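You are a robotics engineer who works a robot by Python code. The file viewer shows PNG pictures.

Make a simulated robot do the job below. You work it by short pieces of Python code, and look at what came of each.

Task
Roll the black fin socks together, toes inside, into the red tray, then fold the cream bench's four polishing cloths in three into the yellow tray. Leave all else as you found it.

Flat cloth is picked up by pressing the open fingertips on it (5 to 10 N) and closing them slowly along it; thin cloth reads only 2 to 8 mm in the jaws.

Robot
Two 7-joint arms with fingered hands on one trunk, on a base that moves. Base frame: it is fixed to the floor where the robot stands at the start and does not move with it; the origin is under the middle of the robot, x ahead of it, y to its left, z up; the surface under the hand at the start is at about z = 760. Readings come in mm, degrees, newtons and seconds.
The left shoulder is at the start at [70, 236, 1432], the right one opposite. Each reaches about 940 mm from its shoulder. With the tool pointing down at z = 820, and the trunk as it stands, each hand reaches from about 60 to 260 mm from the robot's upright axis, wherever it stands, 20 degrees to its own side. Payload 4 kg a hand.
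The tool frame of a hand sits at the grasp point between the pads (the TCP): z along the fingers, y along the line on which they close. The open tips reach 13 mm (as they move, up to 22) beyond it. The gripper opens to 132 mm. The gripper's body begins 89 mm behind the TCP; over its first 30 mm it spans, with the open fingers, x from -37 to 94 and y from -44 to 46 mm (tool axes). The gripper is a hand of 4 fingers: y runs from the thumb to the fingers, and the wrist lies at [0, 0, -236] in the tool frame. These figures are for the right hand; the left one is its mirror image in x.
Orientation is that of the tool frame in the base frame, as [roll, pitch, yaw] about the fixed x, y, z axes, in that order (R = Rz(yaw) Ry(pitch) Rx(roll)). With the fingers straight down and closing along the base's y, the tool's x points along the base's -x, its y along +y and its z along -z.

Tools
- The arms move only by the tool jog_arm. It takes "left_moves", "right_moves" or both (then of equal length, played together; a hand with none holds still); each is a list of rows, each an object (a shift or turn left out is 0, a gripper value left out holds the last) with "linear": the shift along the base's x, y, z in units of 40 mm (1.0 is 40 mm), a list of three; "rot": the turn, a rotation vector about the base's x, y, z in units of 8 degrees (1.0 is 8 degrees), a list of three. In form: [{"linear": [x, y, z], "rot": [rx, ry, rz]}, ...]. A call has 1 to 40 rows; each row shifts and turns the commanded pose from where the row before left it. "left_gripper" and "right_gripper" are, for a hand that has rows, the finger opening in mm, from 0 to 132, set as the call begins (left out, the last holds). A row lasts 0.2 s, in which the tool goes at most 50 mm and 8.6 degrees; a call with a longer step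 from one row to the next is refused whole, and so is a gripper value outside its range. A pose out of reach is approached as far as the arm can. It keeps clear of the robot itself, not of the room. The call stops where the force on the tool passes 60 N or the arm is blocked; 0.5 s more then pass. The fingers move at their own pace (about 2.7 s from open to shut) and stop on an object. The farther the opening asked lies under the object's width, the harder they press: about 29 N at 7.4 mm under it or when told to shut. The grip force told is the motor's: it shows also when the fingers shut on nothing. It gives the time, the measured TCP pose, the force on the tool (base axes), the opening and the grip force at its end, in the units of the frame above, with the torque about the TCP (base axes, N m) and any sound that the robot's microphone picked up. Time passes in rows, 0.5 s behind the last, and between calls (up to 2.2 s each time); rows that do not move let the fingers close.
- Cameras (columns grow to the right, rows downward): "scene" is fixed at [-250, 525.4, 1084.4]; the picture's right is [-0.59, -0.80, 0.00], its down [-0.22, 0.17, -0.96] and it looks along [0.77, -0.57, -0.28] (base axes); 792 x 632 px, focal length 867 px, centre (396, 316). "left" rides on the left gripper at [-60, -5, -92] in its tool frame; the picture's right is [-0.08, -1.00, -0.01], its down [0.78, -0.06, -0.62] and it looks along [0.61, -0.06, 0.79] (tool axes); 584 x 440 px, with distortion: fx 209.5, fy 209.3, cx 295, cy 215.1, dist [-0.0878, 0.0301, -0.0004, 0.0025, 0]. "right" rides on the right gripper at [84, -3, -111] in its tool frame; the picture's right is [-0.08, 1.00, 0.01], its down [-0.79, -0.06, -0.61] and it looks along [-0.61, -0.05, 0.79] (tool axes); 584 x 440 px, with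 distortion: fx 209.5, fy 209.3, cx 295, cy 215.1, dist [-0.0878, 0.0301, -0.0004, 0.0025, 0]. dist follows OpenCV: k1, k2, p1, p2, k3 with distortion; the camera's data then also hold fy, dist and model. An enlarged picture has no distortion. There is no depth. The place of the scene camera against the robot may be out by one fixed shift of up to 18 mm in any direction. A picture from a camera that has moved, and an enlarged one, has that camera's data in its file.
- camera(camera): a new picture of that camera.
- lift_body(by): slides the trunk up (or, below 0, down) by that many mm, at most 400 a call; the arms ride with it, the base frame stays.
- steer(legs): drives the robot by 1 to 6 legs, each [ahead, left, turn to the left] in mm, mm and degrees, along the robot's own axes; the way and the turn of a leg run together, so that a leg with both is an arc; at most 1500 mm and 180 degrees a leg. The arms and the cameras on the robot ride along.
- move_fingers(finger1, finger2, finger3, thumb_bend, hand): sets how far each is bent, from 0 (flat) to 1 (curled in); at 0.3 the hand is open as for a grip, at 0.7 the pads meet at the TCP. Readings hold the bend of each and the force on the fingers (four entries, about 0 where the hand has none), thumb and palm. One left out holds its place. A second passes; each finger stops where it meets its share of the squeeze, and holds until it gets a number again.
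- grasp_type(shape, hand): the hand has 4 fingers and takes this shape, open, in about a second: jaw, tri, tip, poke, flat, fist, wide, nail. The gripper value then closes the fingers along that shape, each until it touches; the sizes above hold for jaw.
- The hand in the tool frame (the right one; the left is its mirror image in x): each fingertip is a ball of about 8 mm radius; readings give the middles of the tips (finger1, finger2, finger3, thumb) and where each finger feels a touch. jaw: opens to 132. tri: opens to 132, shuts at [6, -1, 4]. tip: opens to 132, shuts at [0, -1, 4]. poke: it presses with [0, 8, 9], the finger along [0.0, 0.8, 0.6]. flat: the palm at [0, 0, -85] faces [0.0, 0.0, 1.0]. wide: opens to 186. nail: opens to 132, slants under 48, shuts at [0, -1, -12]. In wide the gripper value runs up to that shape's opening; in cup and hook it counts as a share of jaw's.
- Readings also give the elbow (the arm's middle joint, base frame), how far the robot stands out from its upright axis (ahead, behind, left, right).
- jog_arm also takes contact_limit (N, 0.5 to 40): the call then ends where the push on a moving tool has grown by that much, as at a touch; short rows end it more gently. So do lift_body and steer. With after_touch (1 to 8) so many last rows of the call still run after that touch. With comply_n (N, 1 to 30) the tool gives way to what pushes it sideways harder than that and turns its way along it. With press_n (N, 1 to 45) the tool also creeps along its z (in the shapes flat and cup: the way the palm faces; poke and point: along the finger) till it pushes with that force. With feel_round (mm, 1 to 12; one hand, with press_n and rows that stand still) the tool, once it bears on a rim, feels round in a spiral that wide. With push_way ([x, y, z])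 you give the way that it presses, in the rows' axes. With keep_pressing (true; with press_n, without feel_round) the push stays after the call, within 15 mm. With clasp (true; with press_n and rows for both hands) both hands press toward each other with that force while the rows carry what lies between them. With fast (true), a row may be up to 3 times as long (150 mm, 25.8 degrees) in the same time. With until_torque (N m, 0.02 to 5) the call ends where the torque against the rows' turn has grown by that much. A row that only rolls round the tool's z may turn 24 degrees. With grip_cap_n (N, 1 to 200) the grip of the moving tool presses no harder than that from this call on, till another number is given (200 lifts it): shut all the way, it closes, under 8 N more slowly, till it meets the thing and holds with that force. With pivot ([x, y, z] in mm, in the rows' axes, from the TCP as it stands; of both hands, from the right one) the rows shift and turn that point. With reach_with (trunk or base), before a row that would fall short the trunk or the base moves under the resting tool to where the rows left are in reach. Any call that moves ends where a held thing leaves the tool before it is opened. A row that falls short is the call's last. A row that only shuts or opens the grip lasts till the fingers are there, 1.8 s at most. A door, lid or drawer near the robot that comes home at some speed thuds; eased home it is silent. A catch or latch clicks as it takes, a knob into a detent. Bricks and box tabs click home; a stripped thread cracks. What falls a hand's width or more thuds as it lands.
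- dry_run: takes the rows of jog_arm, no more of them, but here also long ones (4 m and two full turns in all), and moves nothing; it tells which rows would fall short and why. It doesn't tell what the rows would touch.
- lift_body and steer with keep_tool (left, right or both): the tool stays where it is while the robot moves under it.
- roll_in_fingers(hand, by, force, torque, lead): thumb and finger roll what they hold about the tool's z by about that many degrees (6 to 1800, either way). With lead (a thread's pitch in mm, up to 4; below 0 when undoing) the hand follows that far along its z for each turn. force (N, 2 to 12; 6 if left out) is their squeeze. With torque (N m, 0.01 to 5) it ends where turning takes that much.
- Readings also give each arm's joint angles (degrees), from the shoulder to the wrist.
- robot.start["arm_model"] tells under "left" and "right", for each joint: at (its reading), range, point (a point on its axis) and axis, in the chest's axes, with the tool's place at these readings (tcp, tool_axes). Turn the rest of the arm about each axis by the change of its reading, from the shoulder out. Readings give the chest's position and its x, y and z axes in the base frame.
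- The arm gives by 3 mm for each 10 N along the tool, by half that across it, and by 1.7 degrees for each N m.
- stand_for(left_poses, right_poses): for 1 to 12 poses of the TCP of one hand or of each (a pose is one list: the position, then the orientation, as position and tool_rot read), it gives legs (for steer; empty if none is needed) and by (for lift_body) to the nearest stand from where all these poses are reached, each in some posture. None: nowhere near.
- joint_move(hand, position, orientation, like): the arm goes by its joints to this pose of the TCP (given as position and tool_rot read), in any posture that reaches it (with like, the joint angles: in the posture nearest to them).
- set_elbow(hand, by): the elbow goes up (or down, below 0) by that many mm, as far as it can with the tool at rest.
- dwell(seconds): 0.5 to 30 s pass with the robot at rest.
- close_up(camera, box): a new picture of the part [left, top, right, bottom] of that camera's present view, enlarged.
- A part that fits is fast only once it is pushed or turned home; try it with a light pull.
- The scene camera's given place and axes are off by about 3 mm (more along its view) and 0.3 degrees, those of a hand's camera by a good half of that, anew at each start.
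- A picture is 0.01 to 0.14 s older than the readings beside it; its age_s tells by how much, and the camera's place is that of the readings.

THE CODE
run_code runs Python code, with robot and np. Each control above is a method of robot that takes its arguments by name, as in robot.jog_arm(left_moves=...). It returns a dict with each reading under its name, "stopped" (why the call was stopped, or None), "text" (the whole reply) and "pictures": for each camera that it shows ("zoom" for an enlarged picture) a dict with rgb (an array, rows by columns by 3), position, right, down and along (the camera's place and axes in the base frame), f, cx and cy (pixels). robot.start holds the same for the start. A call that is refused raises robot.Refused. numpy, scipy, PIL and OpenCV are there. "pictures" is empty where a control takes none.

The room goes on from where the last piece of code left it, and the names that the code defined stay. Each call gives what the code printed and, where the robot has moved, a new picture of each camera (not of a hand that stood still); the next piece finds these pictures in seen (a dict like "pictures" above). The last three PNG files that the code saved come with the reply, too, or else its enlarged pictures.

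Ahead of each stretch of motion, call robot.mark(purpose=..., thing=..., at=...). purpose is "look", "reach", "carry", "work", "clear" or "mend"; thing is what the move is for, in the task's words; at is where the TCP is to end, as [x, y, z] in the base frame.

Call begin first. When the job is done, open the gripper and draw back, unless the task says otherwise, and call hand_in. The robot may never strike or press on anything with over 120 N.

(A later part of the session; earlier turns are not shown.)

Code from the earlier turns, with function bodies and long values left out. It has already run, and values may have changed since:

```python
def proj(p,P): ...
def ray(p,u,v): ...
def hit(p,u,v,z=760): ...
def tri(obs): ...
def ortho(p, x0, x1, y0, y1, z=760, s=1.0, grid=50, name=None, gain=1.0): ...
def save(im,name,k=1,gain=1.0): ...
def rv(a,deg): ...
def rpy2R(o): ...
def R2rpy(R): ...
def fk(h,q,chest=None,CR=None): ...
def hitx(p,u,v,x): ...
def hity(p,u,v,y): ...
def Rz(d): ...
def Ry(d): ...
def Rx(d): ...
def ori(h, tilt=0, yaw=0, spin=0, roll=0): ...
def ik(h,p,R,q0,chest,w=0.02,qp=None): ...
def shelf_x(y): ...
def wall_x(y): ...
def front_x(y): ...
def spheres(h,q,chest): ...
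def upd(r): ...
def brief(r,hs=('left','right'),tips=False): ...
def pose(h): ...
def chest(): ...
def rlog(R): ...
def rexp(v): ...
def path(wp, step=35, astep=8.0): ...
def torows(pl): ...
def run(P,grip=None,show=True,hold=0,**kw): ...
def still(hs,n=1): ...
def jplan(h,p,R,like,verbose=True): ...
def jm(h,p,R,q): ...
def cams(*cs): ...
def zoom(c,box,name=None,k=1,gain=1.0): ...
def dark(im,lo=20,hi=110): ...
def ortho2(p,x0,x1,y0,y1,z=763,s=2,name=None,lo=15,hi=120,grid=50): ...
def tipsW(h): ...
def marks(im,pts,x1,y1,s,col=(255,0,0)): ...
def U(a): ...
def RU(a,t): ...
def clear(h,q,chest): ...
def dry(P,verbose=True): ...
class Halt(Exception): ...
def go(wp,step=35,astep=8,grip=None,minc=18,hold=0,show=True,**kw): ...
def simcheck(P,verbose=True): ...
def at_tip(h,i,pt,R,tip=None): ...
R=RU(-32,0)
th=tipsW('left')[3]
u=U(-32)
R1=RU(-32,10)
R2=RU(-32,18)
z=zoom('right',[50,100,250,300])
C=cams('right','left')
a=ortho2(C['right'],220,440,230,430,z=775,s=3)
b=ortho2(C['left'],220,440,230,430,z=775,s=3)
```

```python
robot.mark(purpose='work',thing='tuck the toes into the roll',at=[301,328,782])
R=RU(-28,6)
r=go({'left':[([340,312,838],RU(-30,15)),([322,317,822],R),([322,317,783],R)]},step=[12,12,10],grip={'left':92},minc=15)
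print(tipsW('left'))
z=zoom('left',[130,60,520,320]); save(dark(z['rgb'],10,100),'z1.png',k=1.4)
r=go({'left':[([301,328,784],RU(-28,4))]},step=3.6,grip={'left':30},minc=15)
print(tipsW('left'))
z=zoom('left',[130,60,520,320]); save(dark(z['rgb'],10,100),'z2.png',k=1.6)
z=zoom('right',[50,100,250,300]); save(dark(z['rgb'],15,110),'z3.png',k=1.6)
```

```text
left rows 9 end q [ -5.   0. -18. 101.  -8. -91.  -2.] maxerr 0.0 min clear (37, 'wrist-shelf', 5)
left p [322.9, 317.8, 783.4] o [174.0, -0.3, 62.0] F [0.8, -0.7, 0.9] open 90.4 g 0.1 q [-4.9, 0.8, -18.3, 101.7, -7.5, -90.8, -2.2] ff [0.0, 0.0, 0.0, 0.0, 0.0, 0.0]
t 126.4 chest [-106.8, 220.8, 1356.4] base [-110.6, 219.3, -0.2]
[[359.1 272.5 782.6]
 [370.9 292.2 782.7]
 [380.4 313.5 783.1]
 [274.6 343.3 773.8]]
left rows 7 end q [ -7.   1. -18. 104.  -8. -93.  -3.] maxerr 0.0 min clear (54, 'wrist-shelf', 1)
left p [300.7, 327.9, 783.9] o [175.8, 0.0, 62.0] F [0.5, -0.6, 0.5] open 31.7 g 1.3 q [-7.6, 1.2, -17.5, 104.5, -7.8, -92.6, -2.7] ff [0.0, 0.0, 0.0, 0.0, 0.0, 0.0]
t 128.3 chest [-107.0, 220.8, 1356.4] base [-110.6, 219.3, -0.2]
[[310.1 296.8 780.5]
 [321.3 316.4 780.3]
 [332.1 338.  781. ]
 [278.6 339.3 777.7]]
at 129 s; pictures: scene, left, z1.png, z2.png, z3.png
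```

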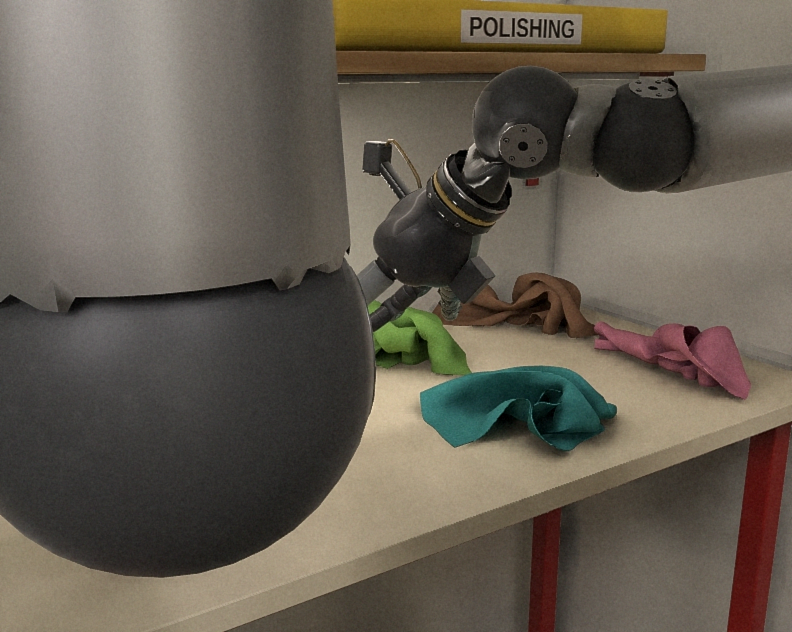

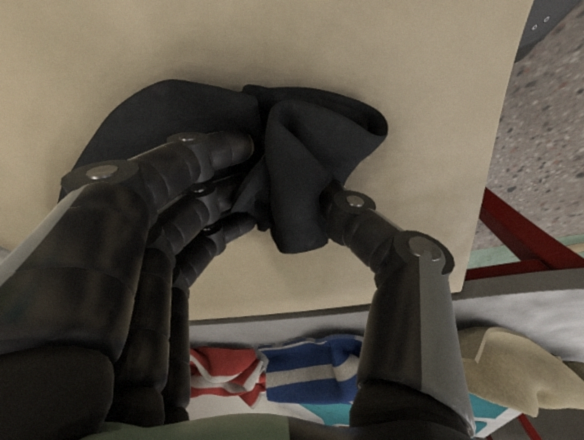

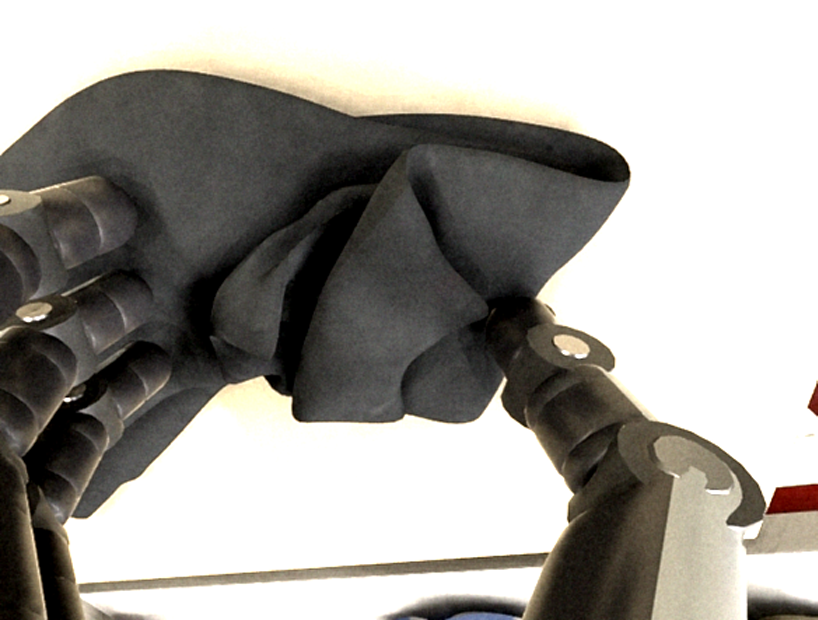

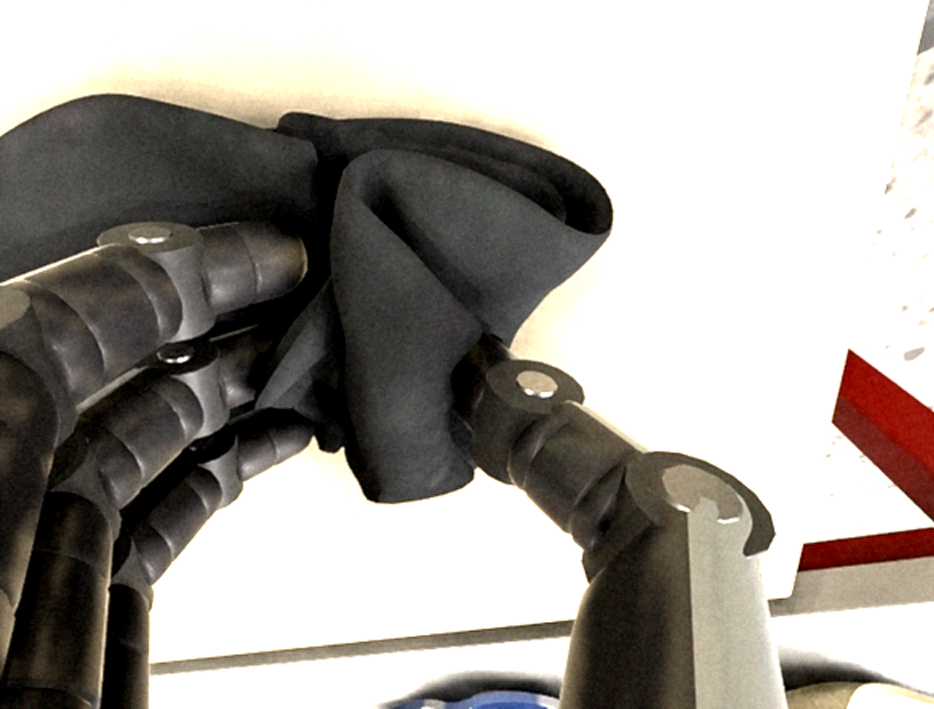

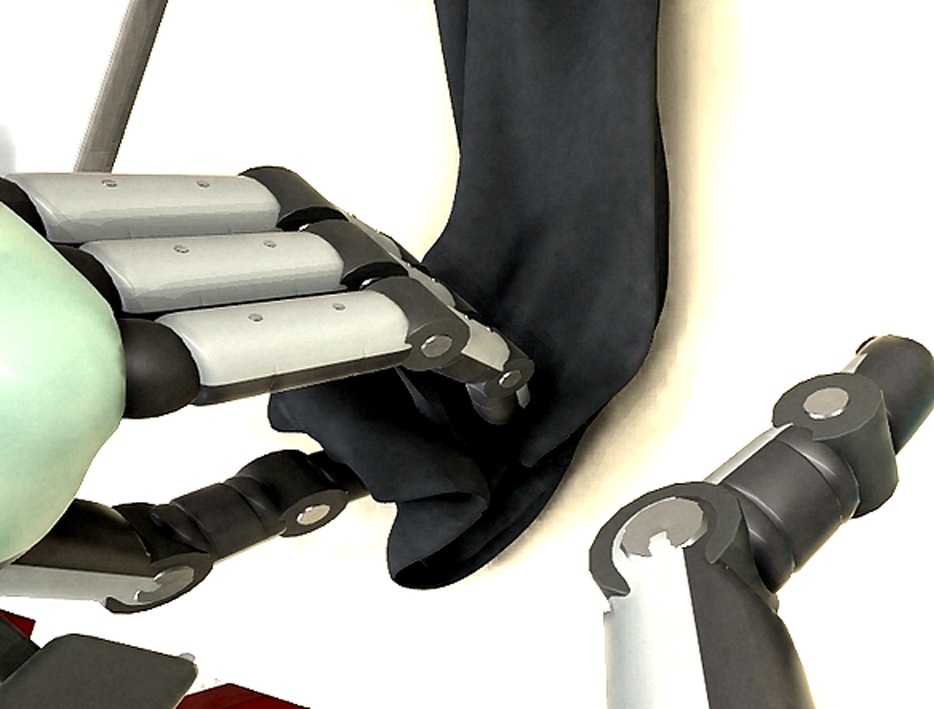

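```python
th=tipsW('left')[3]; u=U(-30)
r=go({'left':[([318,318,790],RU(-30,8))]},step=4,grip={'left':64},minc=15)
th=tipsW('left')[3]; print(th)
R=RU(-30,10)
r=go({'left':[(at_tip('left',3,[289,333,790],R),R),(at_tip('left',3,[303,325,786],R),R)]},step=6,minc=15)
print(tipsW('left'))
z=zoom('left',[130,60,520,320]); save(dark(z['rgb'],10,100),'z2.png',k=1.6)
z=zoom('right',[50,100,250,300]); save(dark(z['rgb'],15,110),'z3.png',k=1.6)
```

```text
left rows 6 end q [ -7.   0. -17. 104.  -9. -90.  -5.] maxerr 0.0 min clear (59, 'wrist-shelf', 6)
left p [318.5, 319.0, 789.7] o [172.2, 0.0, 59.7] F [0.1, -0.4, 0.6] open 63.5 g 0.1 q [-7.0, 0.2, -16.6, 104.3, -9.0, -89.9, -4.9] ff [0.0, 0.0, 0.1, 0.0, 0.0, 0.0]
t 130.3 chest [-106.9, 220.9, 1356.4] base [-110.6, 219.3, -0.2]
[283.  340.2 780.3]
left rows 6 end q [ -5.  -1. -18. 103.  -9. -89.  -4.] maxerr 0.0 min clear (44, 'wrist-shelf', 6)
left p [338.0, 303.1, 797.1] o [170.2, 0.2, 60.1] F [0.1, -0.8, 0.4] open 63.5 g 0.1 q [-4.6, -0.9, -17.5, 102.7, -8.5, -89.0, -4.1] ff [0.0, 0.0, 0.0, 0.0, 0.0, 0.0]
t 131.8 chest [-106.7, 220.7, 1356.4] base [-110.6, 219.3, -0.2]
[[360.7 262.5 798.4]
 [373.6 282.5 798.9]
 [383.6 303.3 798.7]
 [302.6 323.9 786.3]]
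at 132 s; pictures: scene, left, z2.png, z3.png
```

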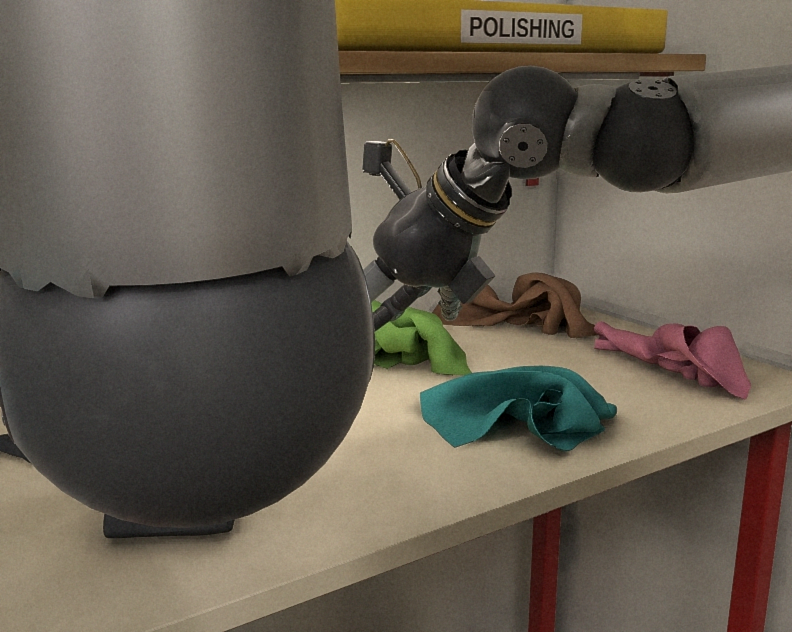

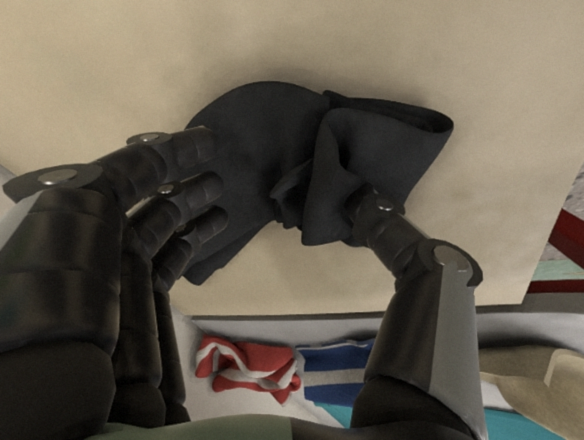

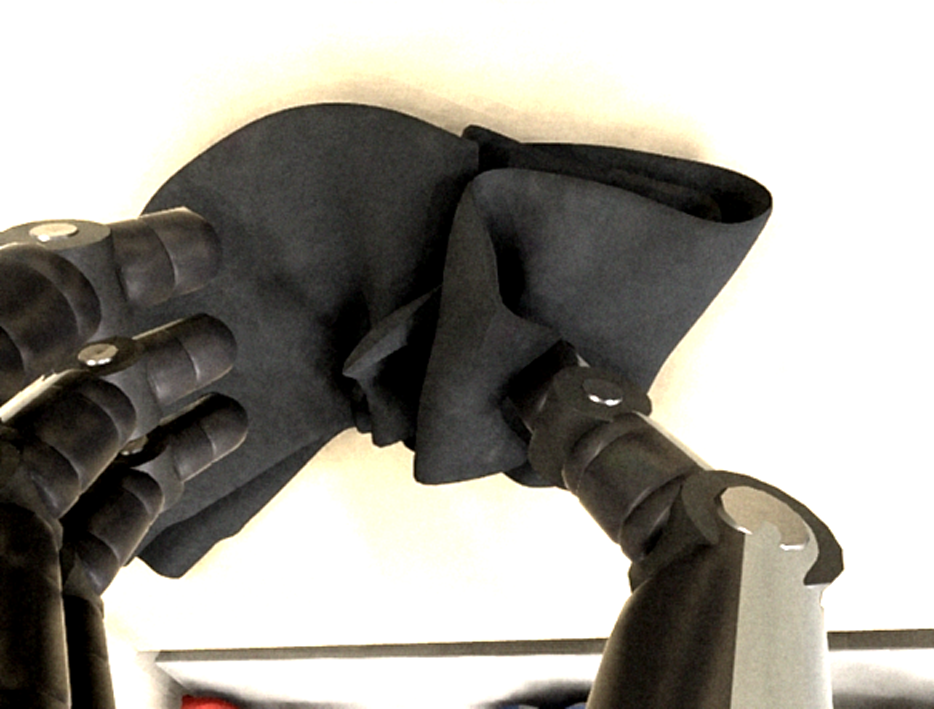

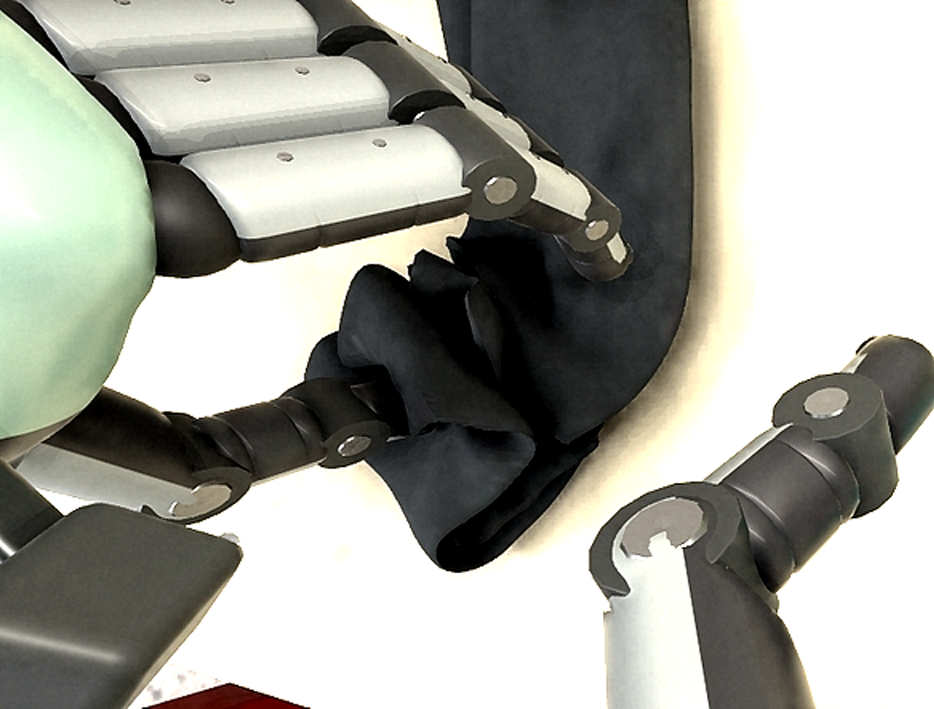

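```python
C=cams('right','left')
a=ortho2(C['right'],220,440,230,430,z=775,s=3); b=ortho2(C['left'],220,440,230,430,z=775,s=3)
save(np.hstack([a,b]),'a.png')
Rp=ori('right',60,48,roll=-12)
print([ (Rp@np.array(f)).round() for f in [[23,102,-11],[0,9,5],[-23,102,-11],[0,-11,4],[0,-45,-45]]])
P=path({'right':[([300,200,850],ori('right',50,35,roll=-6)),([262,296,812],Rp),([268,308,785],Rp)]},step=25); print(simcheck(P)); print(dry(P))
```

```text
[array([ 72., -62.,  46.]), array([10., -3., -1.]), array([ 62., -84.,   7.]), array([-5.,  9., -4.]), array([-62.,   4.,  13.])]
right rows 11 end q [  4.  25. -77.  96.  28. -19.  95.] maxerr 0.0 min clear (33, 'palm-bench', 11)
arm-arm 33 ('cam', 'palm', 7) start 91
33
True
at 132 s; pictures: scene, a.png
```

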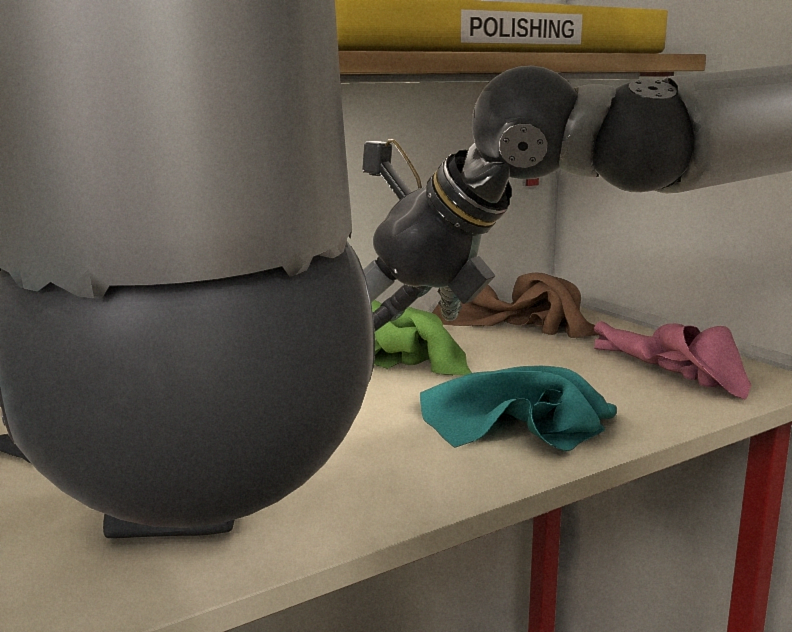

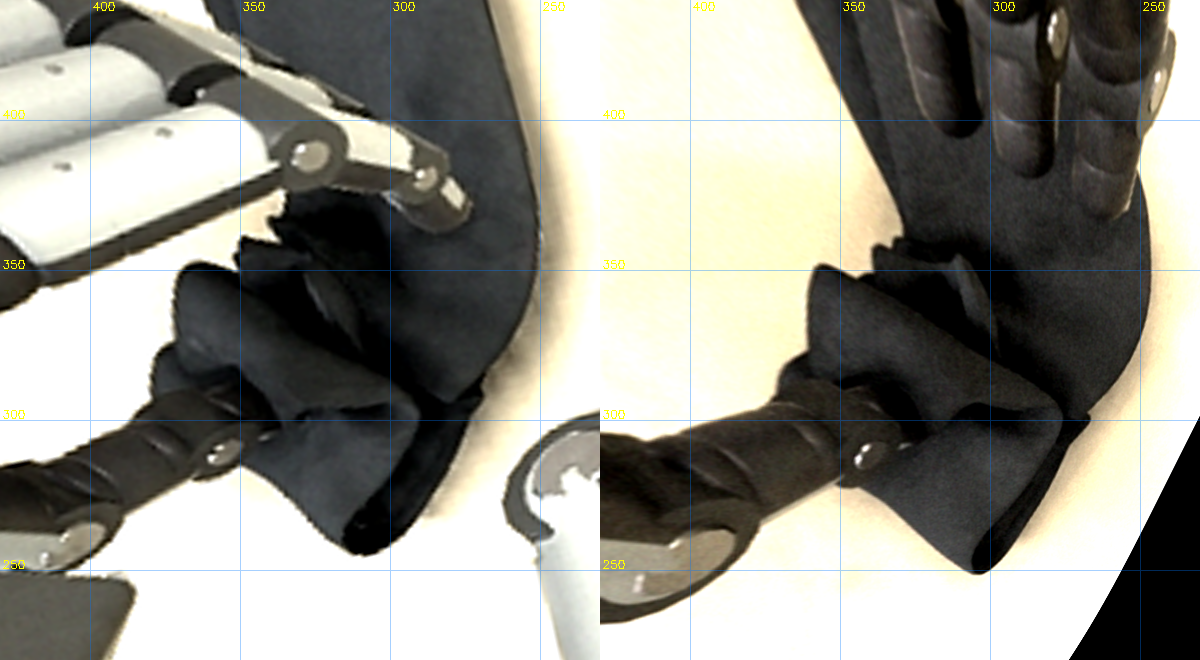

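```python
robot.mark(purpose='mend',thing='pin the sock fold to straighten the toes',at=[270,307,778])
Rp=ori('right',58,48,roll=-10)
r=go({'right':[([296,195,848],ori('right',50,35,roll=-6)),([260,292,812],Rp),([269,305,792],Rp)]},step=[28,22,10],grip={'right':9})
r=upd(robot.jog_arm(right_moves=[{'linear':[0,0,-3/40]}]*7,contact_limit=4)); brief(r,['right']); print(tipsW('right'))
z=zoom('left',[130,20,560,320]); save(dark(z['rgb'],10,100),'z2.png',k=1.6)
z=zoom('right',[130,40,480,320]); save(dark(z['rgb'],15,110),'z3.png',k=1.6)
```

```text
right rows 12 end q [  4.  26. -76.  99.  26. -23.  97.] maxerr 0.0 min clear (43, 'palm-bench', 12)
arm-arm 32 ('cam', 'palm', 12) start 91
right p [268.8, 306.0, 792.2] o [162.2, -56.8, 62.6] F [-0.2, -0.4, -0.1] open 8.2 g 0.0 q [4.5, 25.9, -76.8, 98.7, 26.2, -23.1, 97.4] ff [0.1, 0.1, 0.0, 0.0, 0.1, 0.1]
t 134.6 chest [-107.0, 221.5, 1356.3] base [-110.6, 219.3, -0.2]
STOPPED stopped in row 7 (right hand): the force on the tool changed by as much as was asked; the commanded pose now lies on the row's line, as far along as the tool got
right p [269.1, 305.9, 777.0] o [162.2, -56.8, 62.7] F [-0.1, 0.2, 1.6] open 8.7 g 0.1 q [4.2, 24.9, -76.5, 95.6, 25.8, -21.0, 98.0] ff [0.0, 0.0, 0.0, 0.0, 0.0, 0.1]
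t 136.6 chest [-107.3, 221.2, 1356.3] base [-110.6, 219.3, -0.2]
[[341.  242.1 819.9]
 [281.2 300.5 775.9]
 [331.4 220.5 782.2]
 [261.1 317.5 773.1]]
at 137 s; pictures: scene, right, z2.png, z3.png
```

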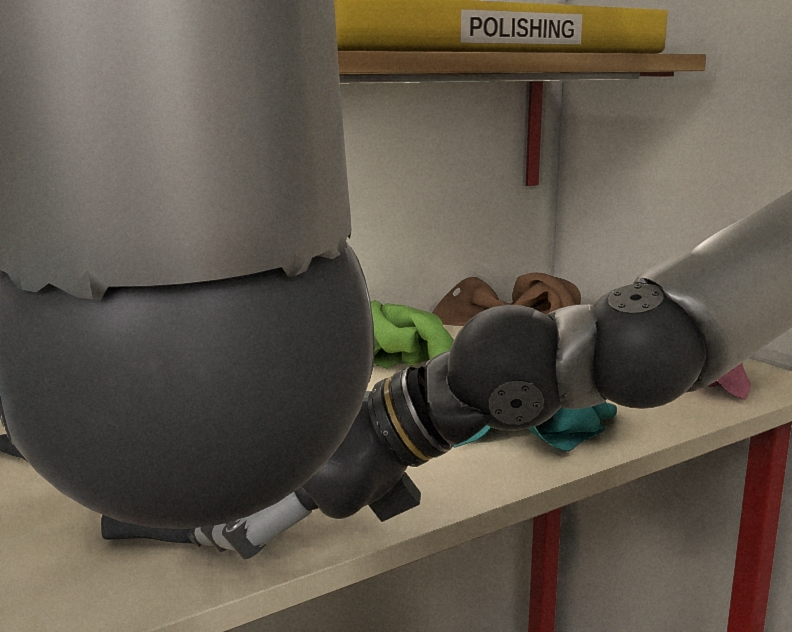

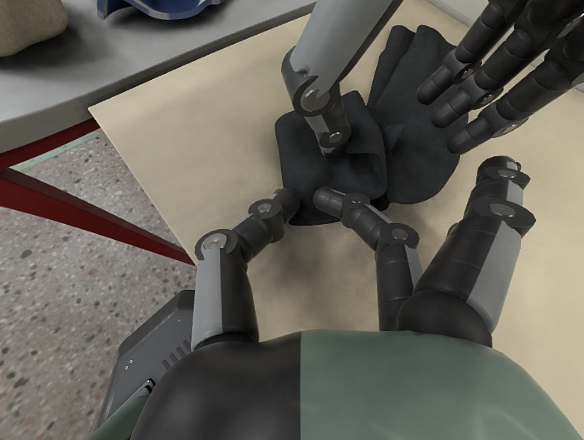

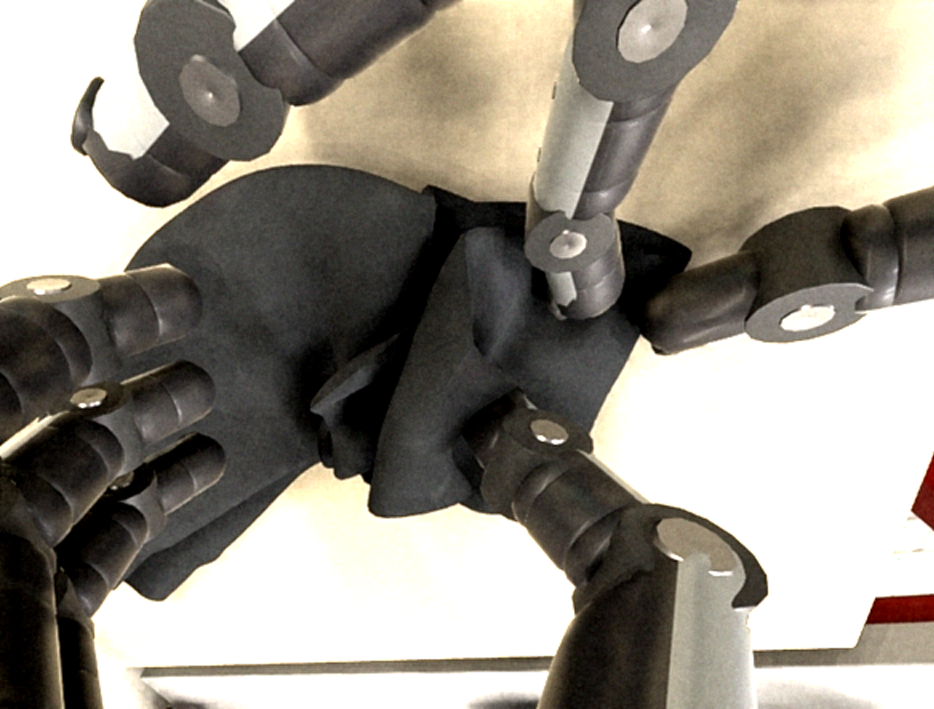

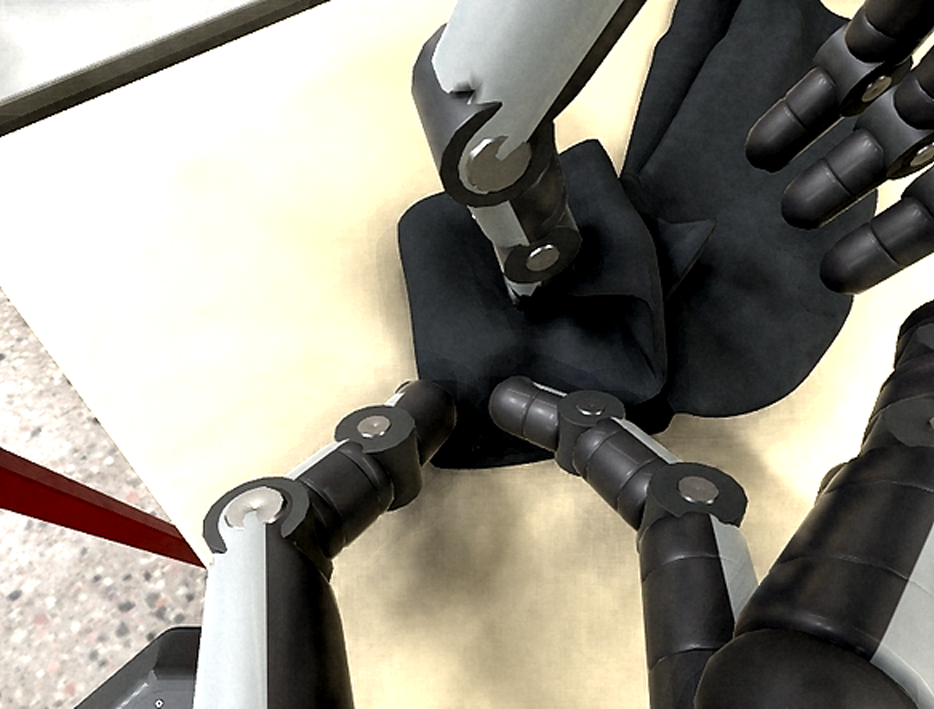

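```python
r=upd(robot.jog_arm(right_moves=[{'linear':[0,0,-1.5/40]}])); brief(r,['right'])
R1=RU(-25,15); R2=RU(-20,20)
r=go({'left':[(at_tip('left',3,[320,319,793],R1),R1),(at_tip('left',3,[345,312,791],R2),R2)]},step=6,minc=15)
print(tipsW('left'))
z=zoom('left',[130,20,560,320]); save(dark(z['rgb'],10,100),'z2.png',k=1.6)
z=zoom('right',[200,0,520,260]); save(dark(z['rgb'],15,110),'z3.png',k=1.6)
```

```text
right p [268.9, 306.2, 776.5] o [162.2, -56.9, 62.7] F [-0.1, 0.2, 3.9] open 7.9 g 0.0 q [4.2, 24.8, -76.5, 95.4, 25.7, -20.7, 98.0] ff [0.1, 0.1, 0.0, 0.0, 0.5, 0.1]
t 137.2 chest [-107.8, 221.0, 1356.6] base [-110.6, 219.3, -0.2]
left rows 9 end q [ -3.   2. -21. 102.  -2. -79.   3.] maxerr 0.0 min clear (42, 'wrist-shelf', 7)
arm-arm 38 ('cam', 'cam', 1) start 35
left p [381.5, 298.3, 809.7] o [160.0, 0.1, 69.9] F [-0.1, -0.5, 0.0] open 63.7 g 0.1 q [-3.4, 1.9, -20.6, 102.8, -2.4, -78.8, 3.2] ff [0.0, 0.1, 0.0, 0.0, 0.1, 0.0]
t 139.7 chest [-107.5, 221.0, 1356.5] base [-110.6, 219.3, -0.2]
[[409.9 262.5 818. ]
 [419.1 284.4 818.8]
 [425.5 306.6 818.3]
 [345.5 311.9 791.8]]
at 140 s; pictures: scene, left, z2.png, z3.png
```

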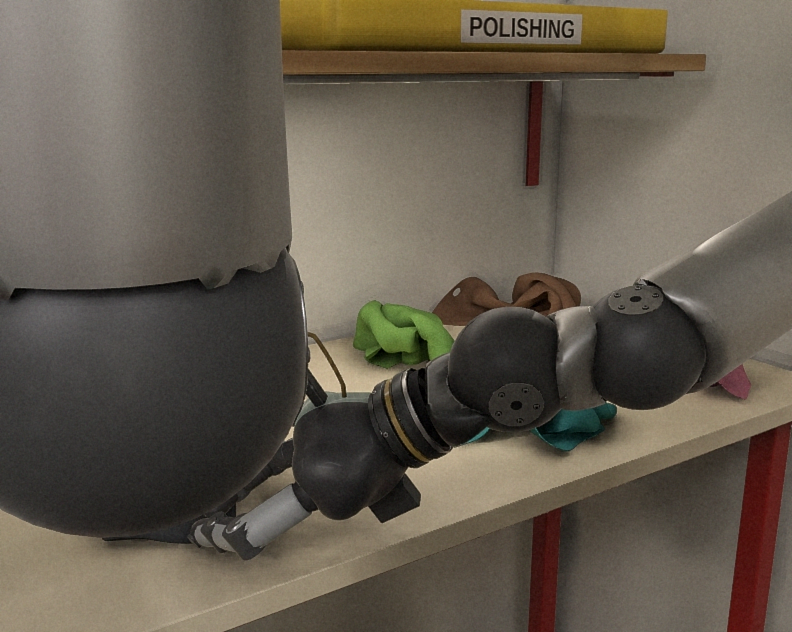

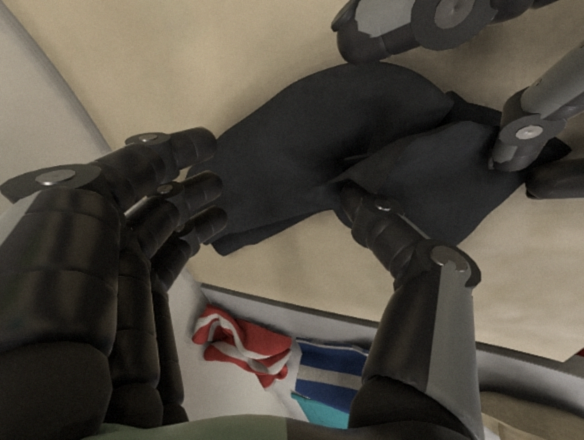

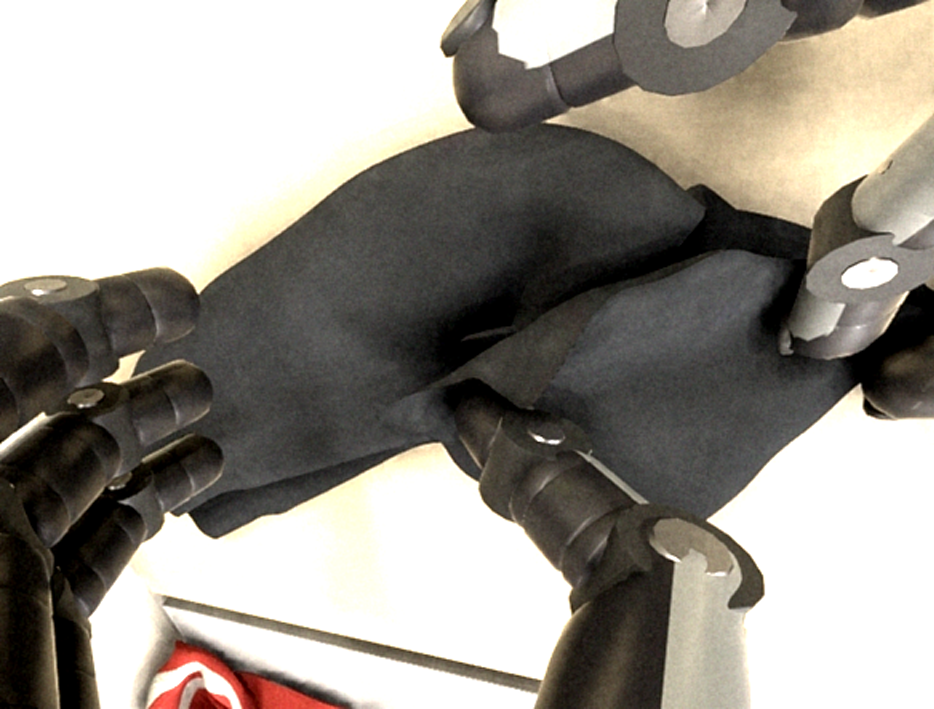

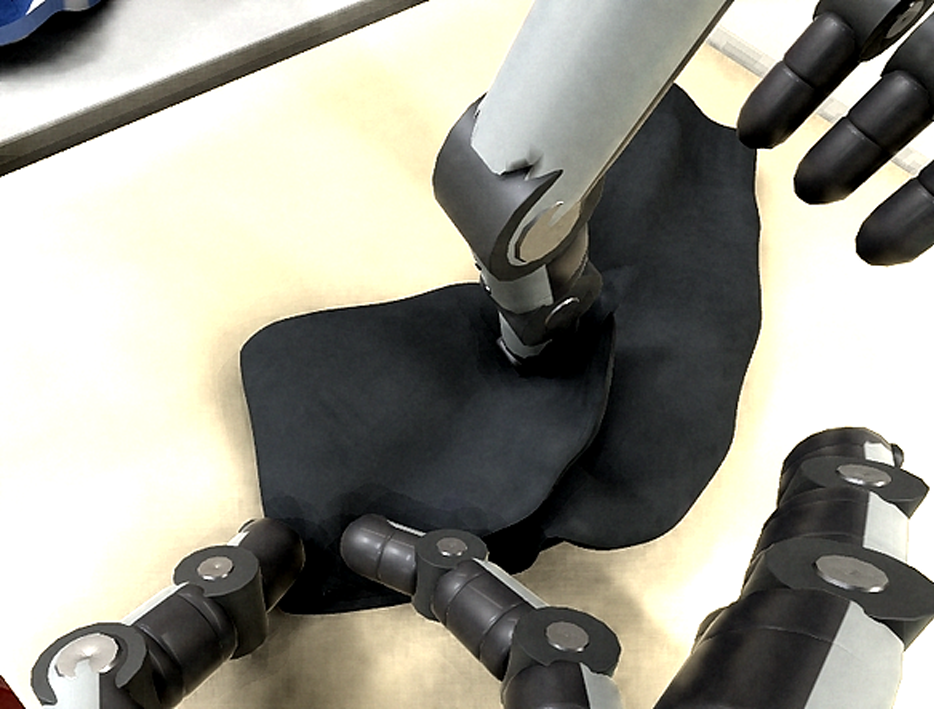

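```python
r=go({'left':[(at_tip('left',3,[356,307,784],R2),R2),(at_tip('left',3,[366,303,778],R2),R2)]},step=5,minc=15)
z=zoom('left',[130,20,560,320]); save(dark(z['rgb'],10,100),'z1.png',k=1.4)
R3=RU(-25,16)
r=go({'left':[(at_tip('left',3,[364,304,803],R2),R2),(at_tip('left',3,[312,330,815],R3),R3)]},step=[9,14],minc=15)
print(tipsW('left'))
z=zoom('left',[130,20,560,320]); save(dark(z['rgb'],10,100),'z2.png',k=1.6)
z=zoom('right',[200,0,520,260]); save(dark(z['rgb'],15,110),'z3.png',k=1.6)
```

```text
left rows 6 end q [  0.   1. -21.  96.  -2. -76.   3.] maxerr 0.0 min clear (33, 'wrist-shelf', 6)
left p [401.8, 289.1, 795.8] o [160.0, 0.1, 69.9] F [0.0, -0.4, 0.5] open 63.9 g 0.0 q [0.0, 0.8, -21.1, 96.8, -2.2, -76.4, 3.4] ff [0.0, 0.1, 0.0, 0.1, 0.0, 0.0]
t 141.2 chest [-107.5, 220.9, 1356.5] base [-110.6, 219.3, -0.2]
left rows 8 end q [ -7.  -0. -16. 109.  -7. -87.  -2.] maxerr 0.0 min clear (19, 'wrist-shelf', 3)
arm-arm 36 ('cam', 'cam', 8) start 53
left p [346.3, 313.8, 830.6] o [164.1, -0.3, 65.4] F [0.0, -1.3, 0.4] open 63.4 g 0.1 q [-7.1, 0.7, -17.2, 109.9, -6.2, -87.1, -1.5] ff [0.1, 0.0, 0.0, 0.0, 0.1, 0.0]
t 143.3 chest [-108.0, 221.1, 1356.6] base [-110.6, 219.3, -0.2]
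[[372.3 275.6 835.9]
 [383.2 296.8 836.8]
 [391.3 318.4 836.6]
 [310.4 330.7 815.5]]
at 143 s; pictures: scene, left, z1.png, z2.png, z3.png
```

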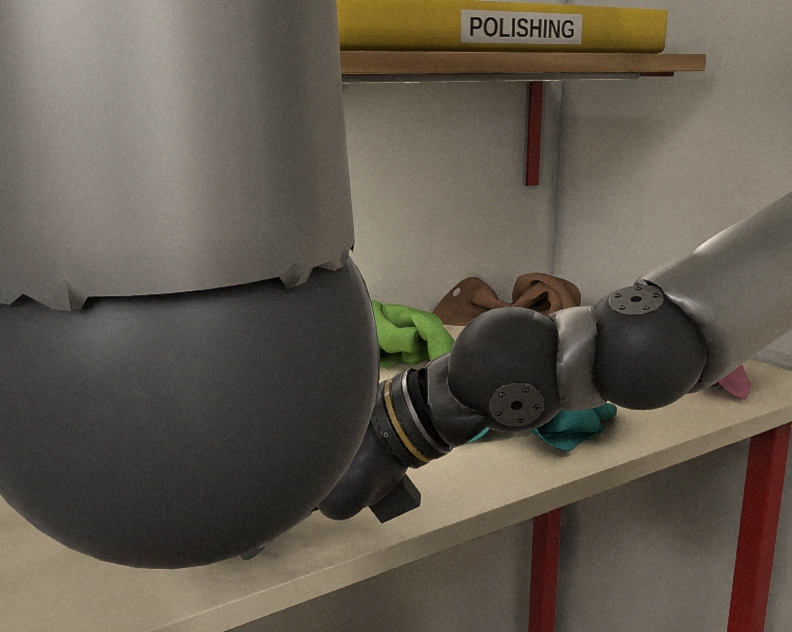

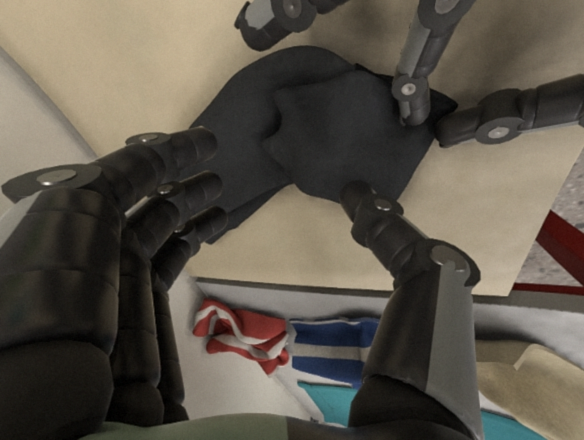

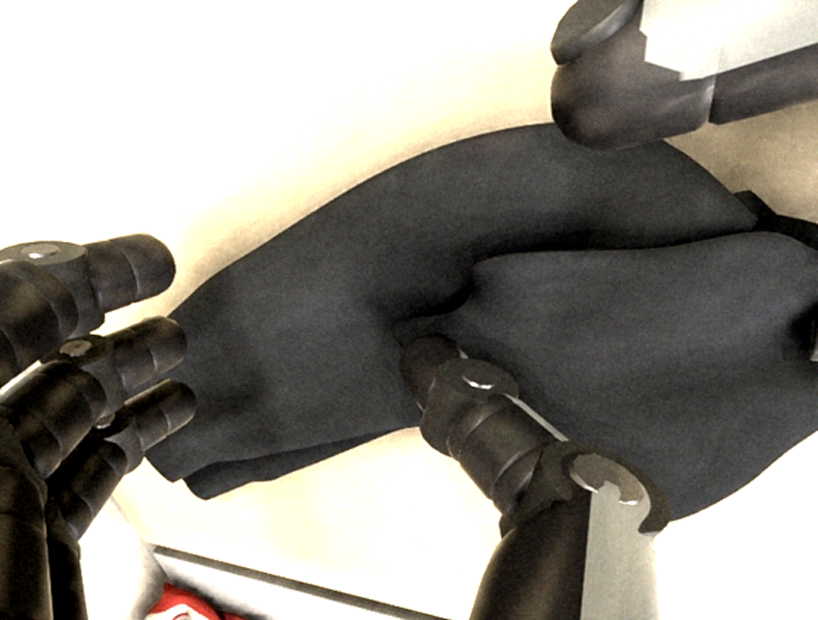

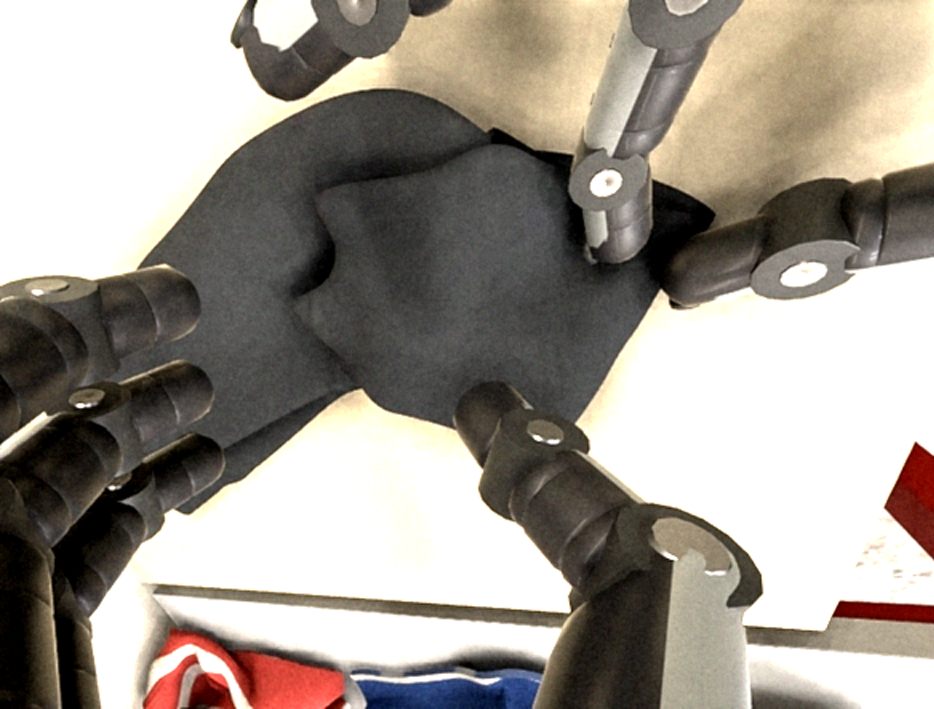

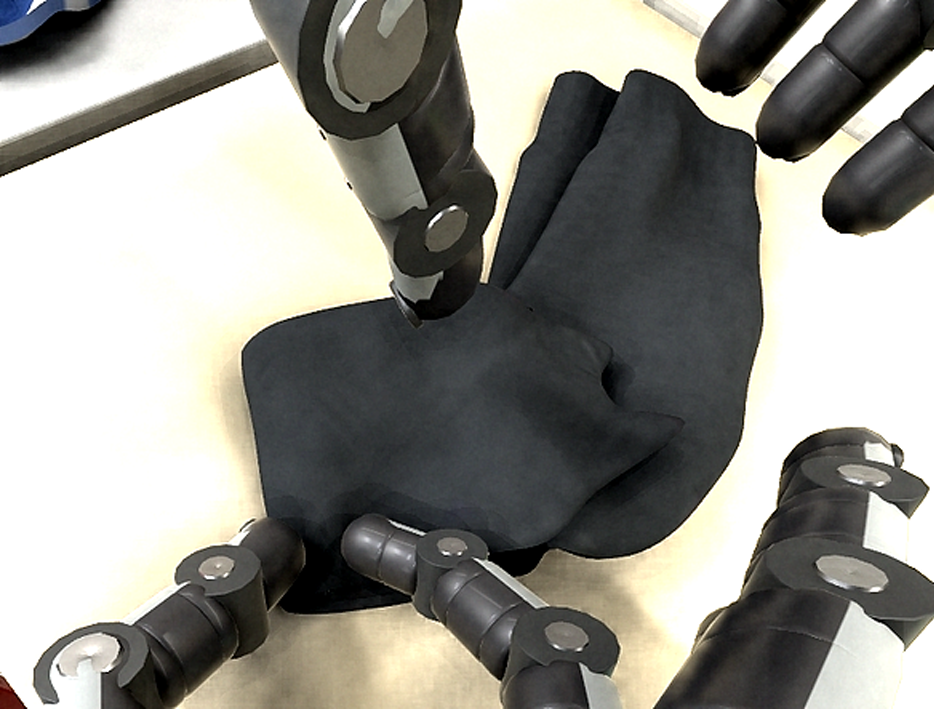

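```python
C=cams('right','left')
a=ortho2(C['right'],220,440,230,430,z=778,s=3); b=ortho2(C['left'],220,440,230,430,z=778,s=3)
save(np.hstack([a,b]),'a.png')
ZL=zoom('left',[130,20,560,320]); ZR=zoom('right',[200,0,520,260])
for n,a,b in [('tip out',(317,192),(683,422)),('notch',(335,255),(603,385)),('tip in',(296,303),(610,347)),('fold in',(575,425),(243,350)),('shoulder in',(385,408),(490,283))]:
    X,e=tri([(ZL,a[0]/1.6,a[1]/1.6),(ZR,b[0]/1.6,b[1]/1.6)]); print(n,X,np.round(e,1))
```

```text
tip out [337.9 267.  810.5] [1.4 1.4]
notch [342.3 283.9 802. ] [3.5 3.5]
tip in [361.6 291.9 796.9] [1.8 1.8]
fold in [287.2 355.7 790.8] [3.8 3.8]
shoulder in [340.8 325.5 806.9] [0.1 0.1]
at 143 s; pictures: a.png
```

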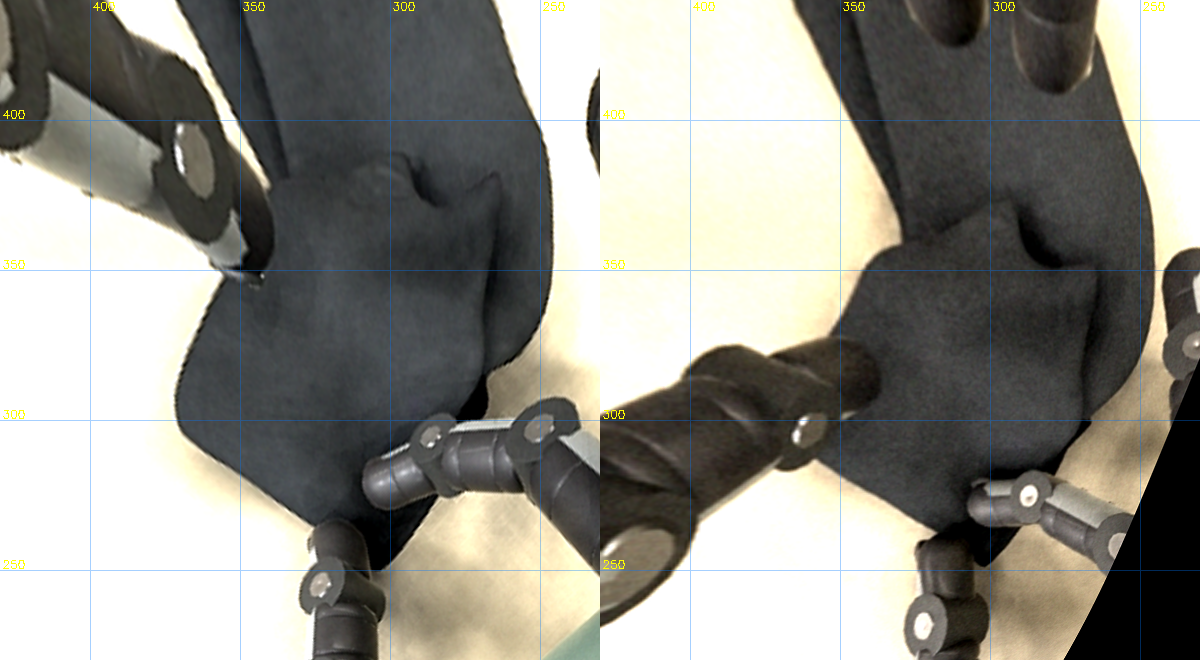

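```python
robot.mark(purpose='clear',thing='right hand off the socks',at=[290,150,860])
p,R=pose('right')
r=go({'right':[(p+[-8,-10,18],None),([285,160,850],ori('right',52,45,roll=-3))]},step=[11,28],grip={'right':60})
robot.mark(purpose='work',thing='tuck the toes into the roll',at=[305,316,782])
TH=lambda o:[0,-(o/2+9.5),3.8]
R1=RU(-35,23)
r=go({'left':[(at_tip('left',3,[268,343,806],R1,TH(96)),R1),(at_tip('left',3,[267,343,772],R1,TH(96)),R1)]},step=[10,9],grip={'left':96},minc=15)
print(tipsW('left'))
z=zoom('left',[130,20,560,320]); save(dark(z['rgb'],10,100),'z1.png',k=1.6)
z=zoom('right',[150,0,450,240]); save(dark(z['rgb'],15,110),'z2.png',k=1.6)
```

```text
right rows 9 end q [  6.  52. -68. 119.  10. -29. 120.] maxerr 0.0 min clear (2, 'fore-rwall', 9)
arm-arm 34 ('cam', 'cam', 4) start 34
right rows 9 end q [  6.  52. -68. 119.  10. -29. 120.] maxerr 0.0 min clear (2, 'fore-rwall', 9)
arm-arm 34 ('cam', 'cam', 4) start 34
Traceback (most recent call last):
  File "code64", line 4, in <module>
    r=go({'right':[(p+[-8,-10,18],None),([285,160,850],ori('right',52,45,roll=-3))]},step=[11,28],grip={'right':60})
  File "code32", line 41, in go
    if W<minc: simcheck(P); raise Halt('clearance %s'%W)
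                            ^^^^^^^^^^^^^^^^^^^^^^^^^^^^
Halt: clearance 2
at 143 s; pictures: none, as the robot has not moved
```

```python
robot.mark(purpose='clear',thing='right hand off the socks',at=[335,160,850])
p,R=pose('right')
r=go({'right':[(p+[-8,-10,18],None),([285,215,835],ori('right',48,32,roll=-4)),([335,160,852],ori('right',43,18))]},step=[11,28,28],grip={'right':60})
robot.mark(purpose='work',thing='tuck the toes into the roll',at=[305,316,782])
TH=lambda o:[0,-(o/2+9.5),3.8]
R1=RU(-35,23)
r=go({'left':[(at_tip('left',3,[268,343,806],R1,TH(96)),R1),(at_tip('left',3,[267,343,772],R1,TH(96)),R1)]},step=[10,9],grip={'left':96},minc=15)
print(tipsW('left'))
z=zoom('left',[130,20,560,320]); save(dark(z['rgb'],10,100),'z1.png',k=1.6)
z=zoom('right',[50,60,320,300]); save(dark(z['rgb'],15,110),'z2.png',k=1.6)
```

```text
right rows 10 end q [  1.  33. -59. 117.  26. -56. 114.] maxerr 0.0 min clear (33, 'palm-bench', 1)
arm-arm 26 ('cam', 'cam', 5) start 34
right p [335.5, 159.1, 850.8] o [-180.0, -42.8, 18.1] F [0.1, 0.1, 0.5] open 58.6 g 0.0 q [1.4, 33.4, -59.0, 117.5, 25.3, -56.5, 114.7] ff [0.1, 0.1, 0.0, 0.0, 0.1, 0.0]
t 145.9 chest [-107.4, 220.8, 1356.3] base [-110.6, 219.3, -0.2]
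left rows 8 end q [-19.  -5.  -7. 112. -16. -74. -15.] maxerr 0.0 min clear (64, 'wrist-shelf', 1)
left p [310.2, 313.5, 797.5] o [157.1, 0.2, 54.7] F [0.2, -0.8, 0.6] open 94.0 g 0.1 q [-18.6, -5.9, -6.6, 112.0, -16.1, -73.9, -15.9] ff [0.1, 0.1, 0.0, 0.0, 0.1, 0.0]
t 147.9 chest [-107.6, 220.8, 1356.3] base [-110.6, 219.3, -0.2]
[[339.2 264.4 813.6]
 [353.8 283.2 815. ]
 [366.1 302.8 814.2]
 [268.9 343.5 771.9]]
at 148 s; pictures: scene, right, left, z1.png, z2.png
```

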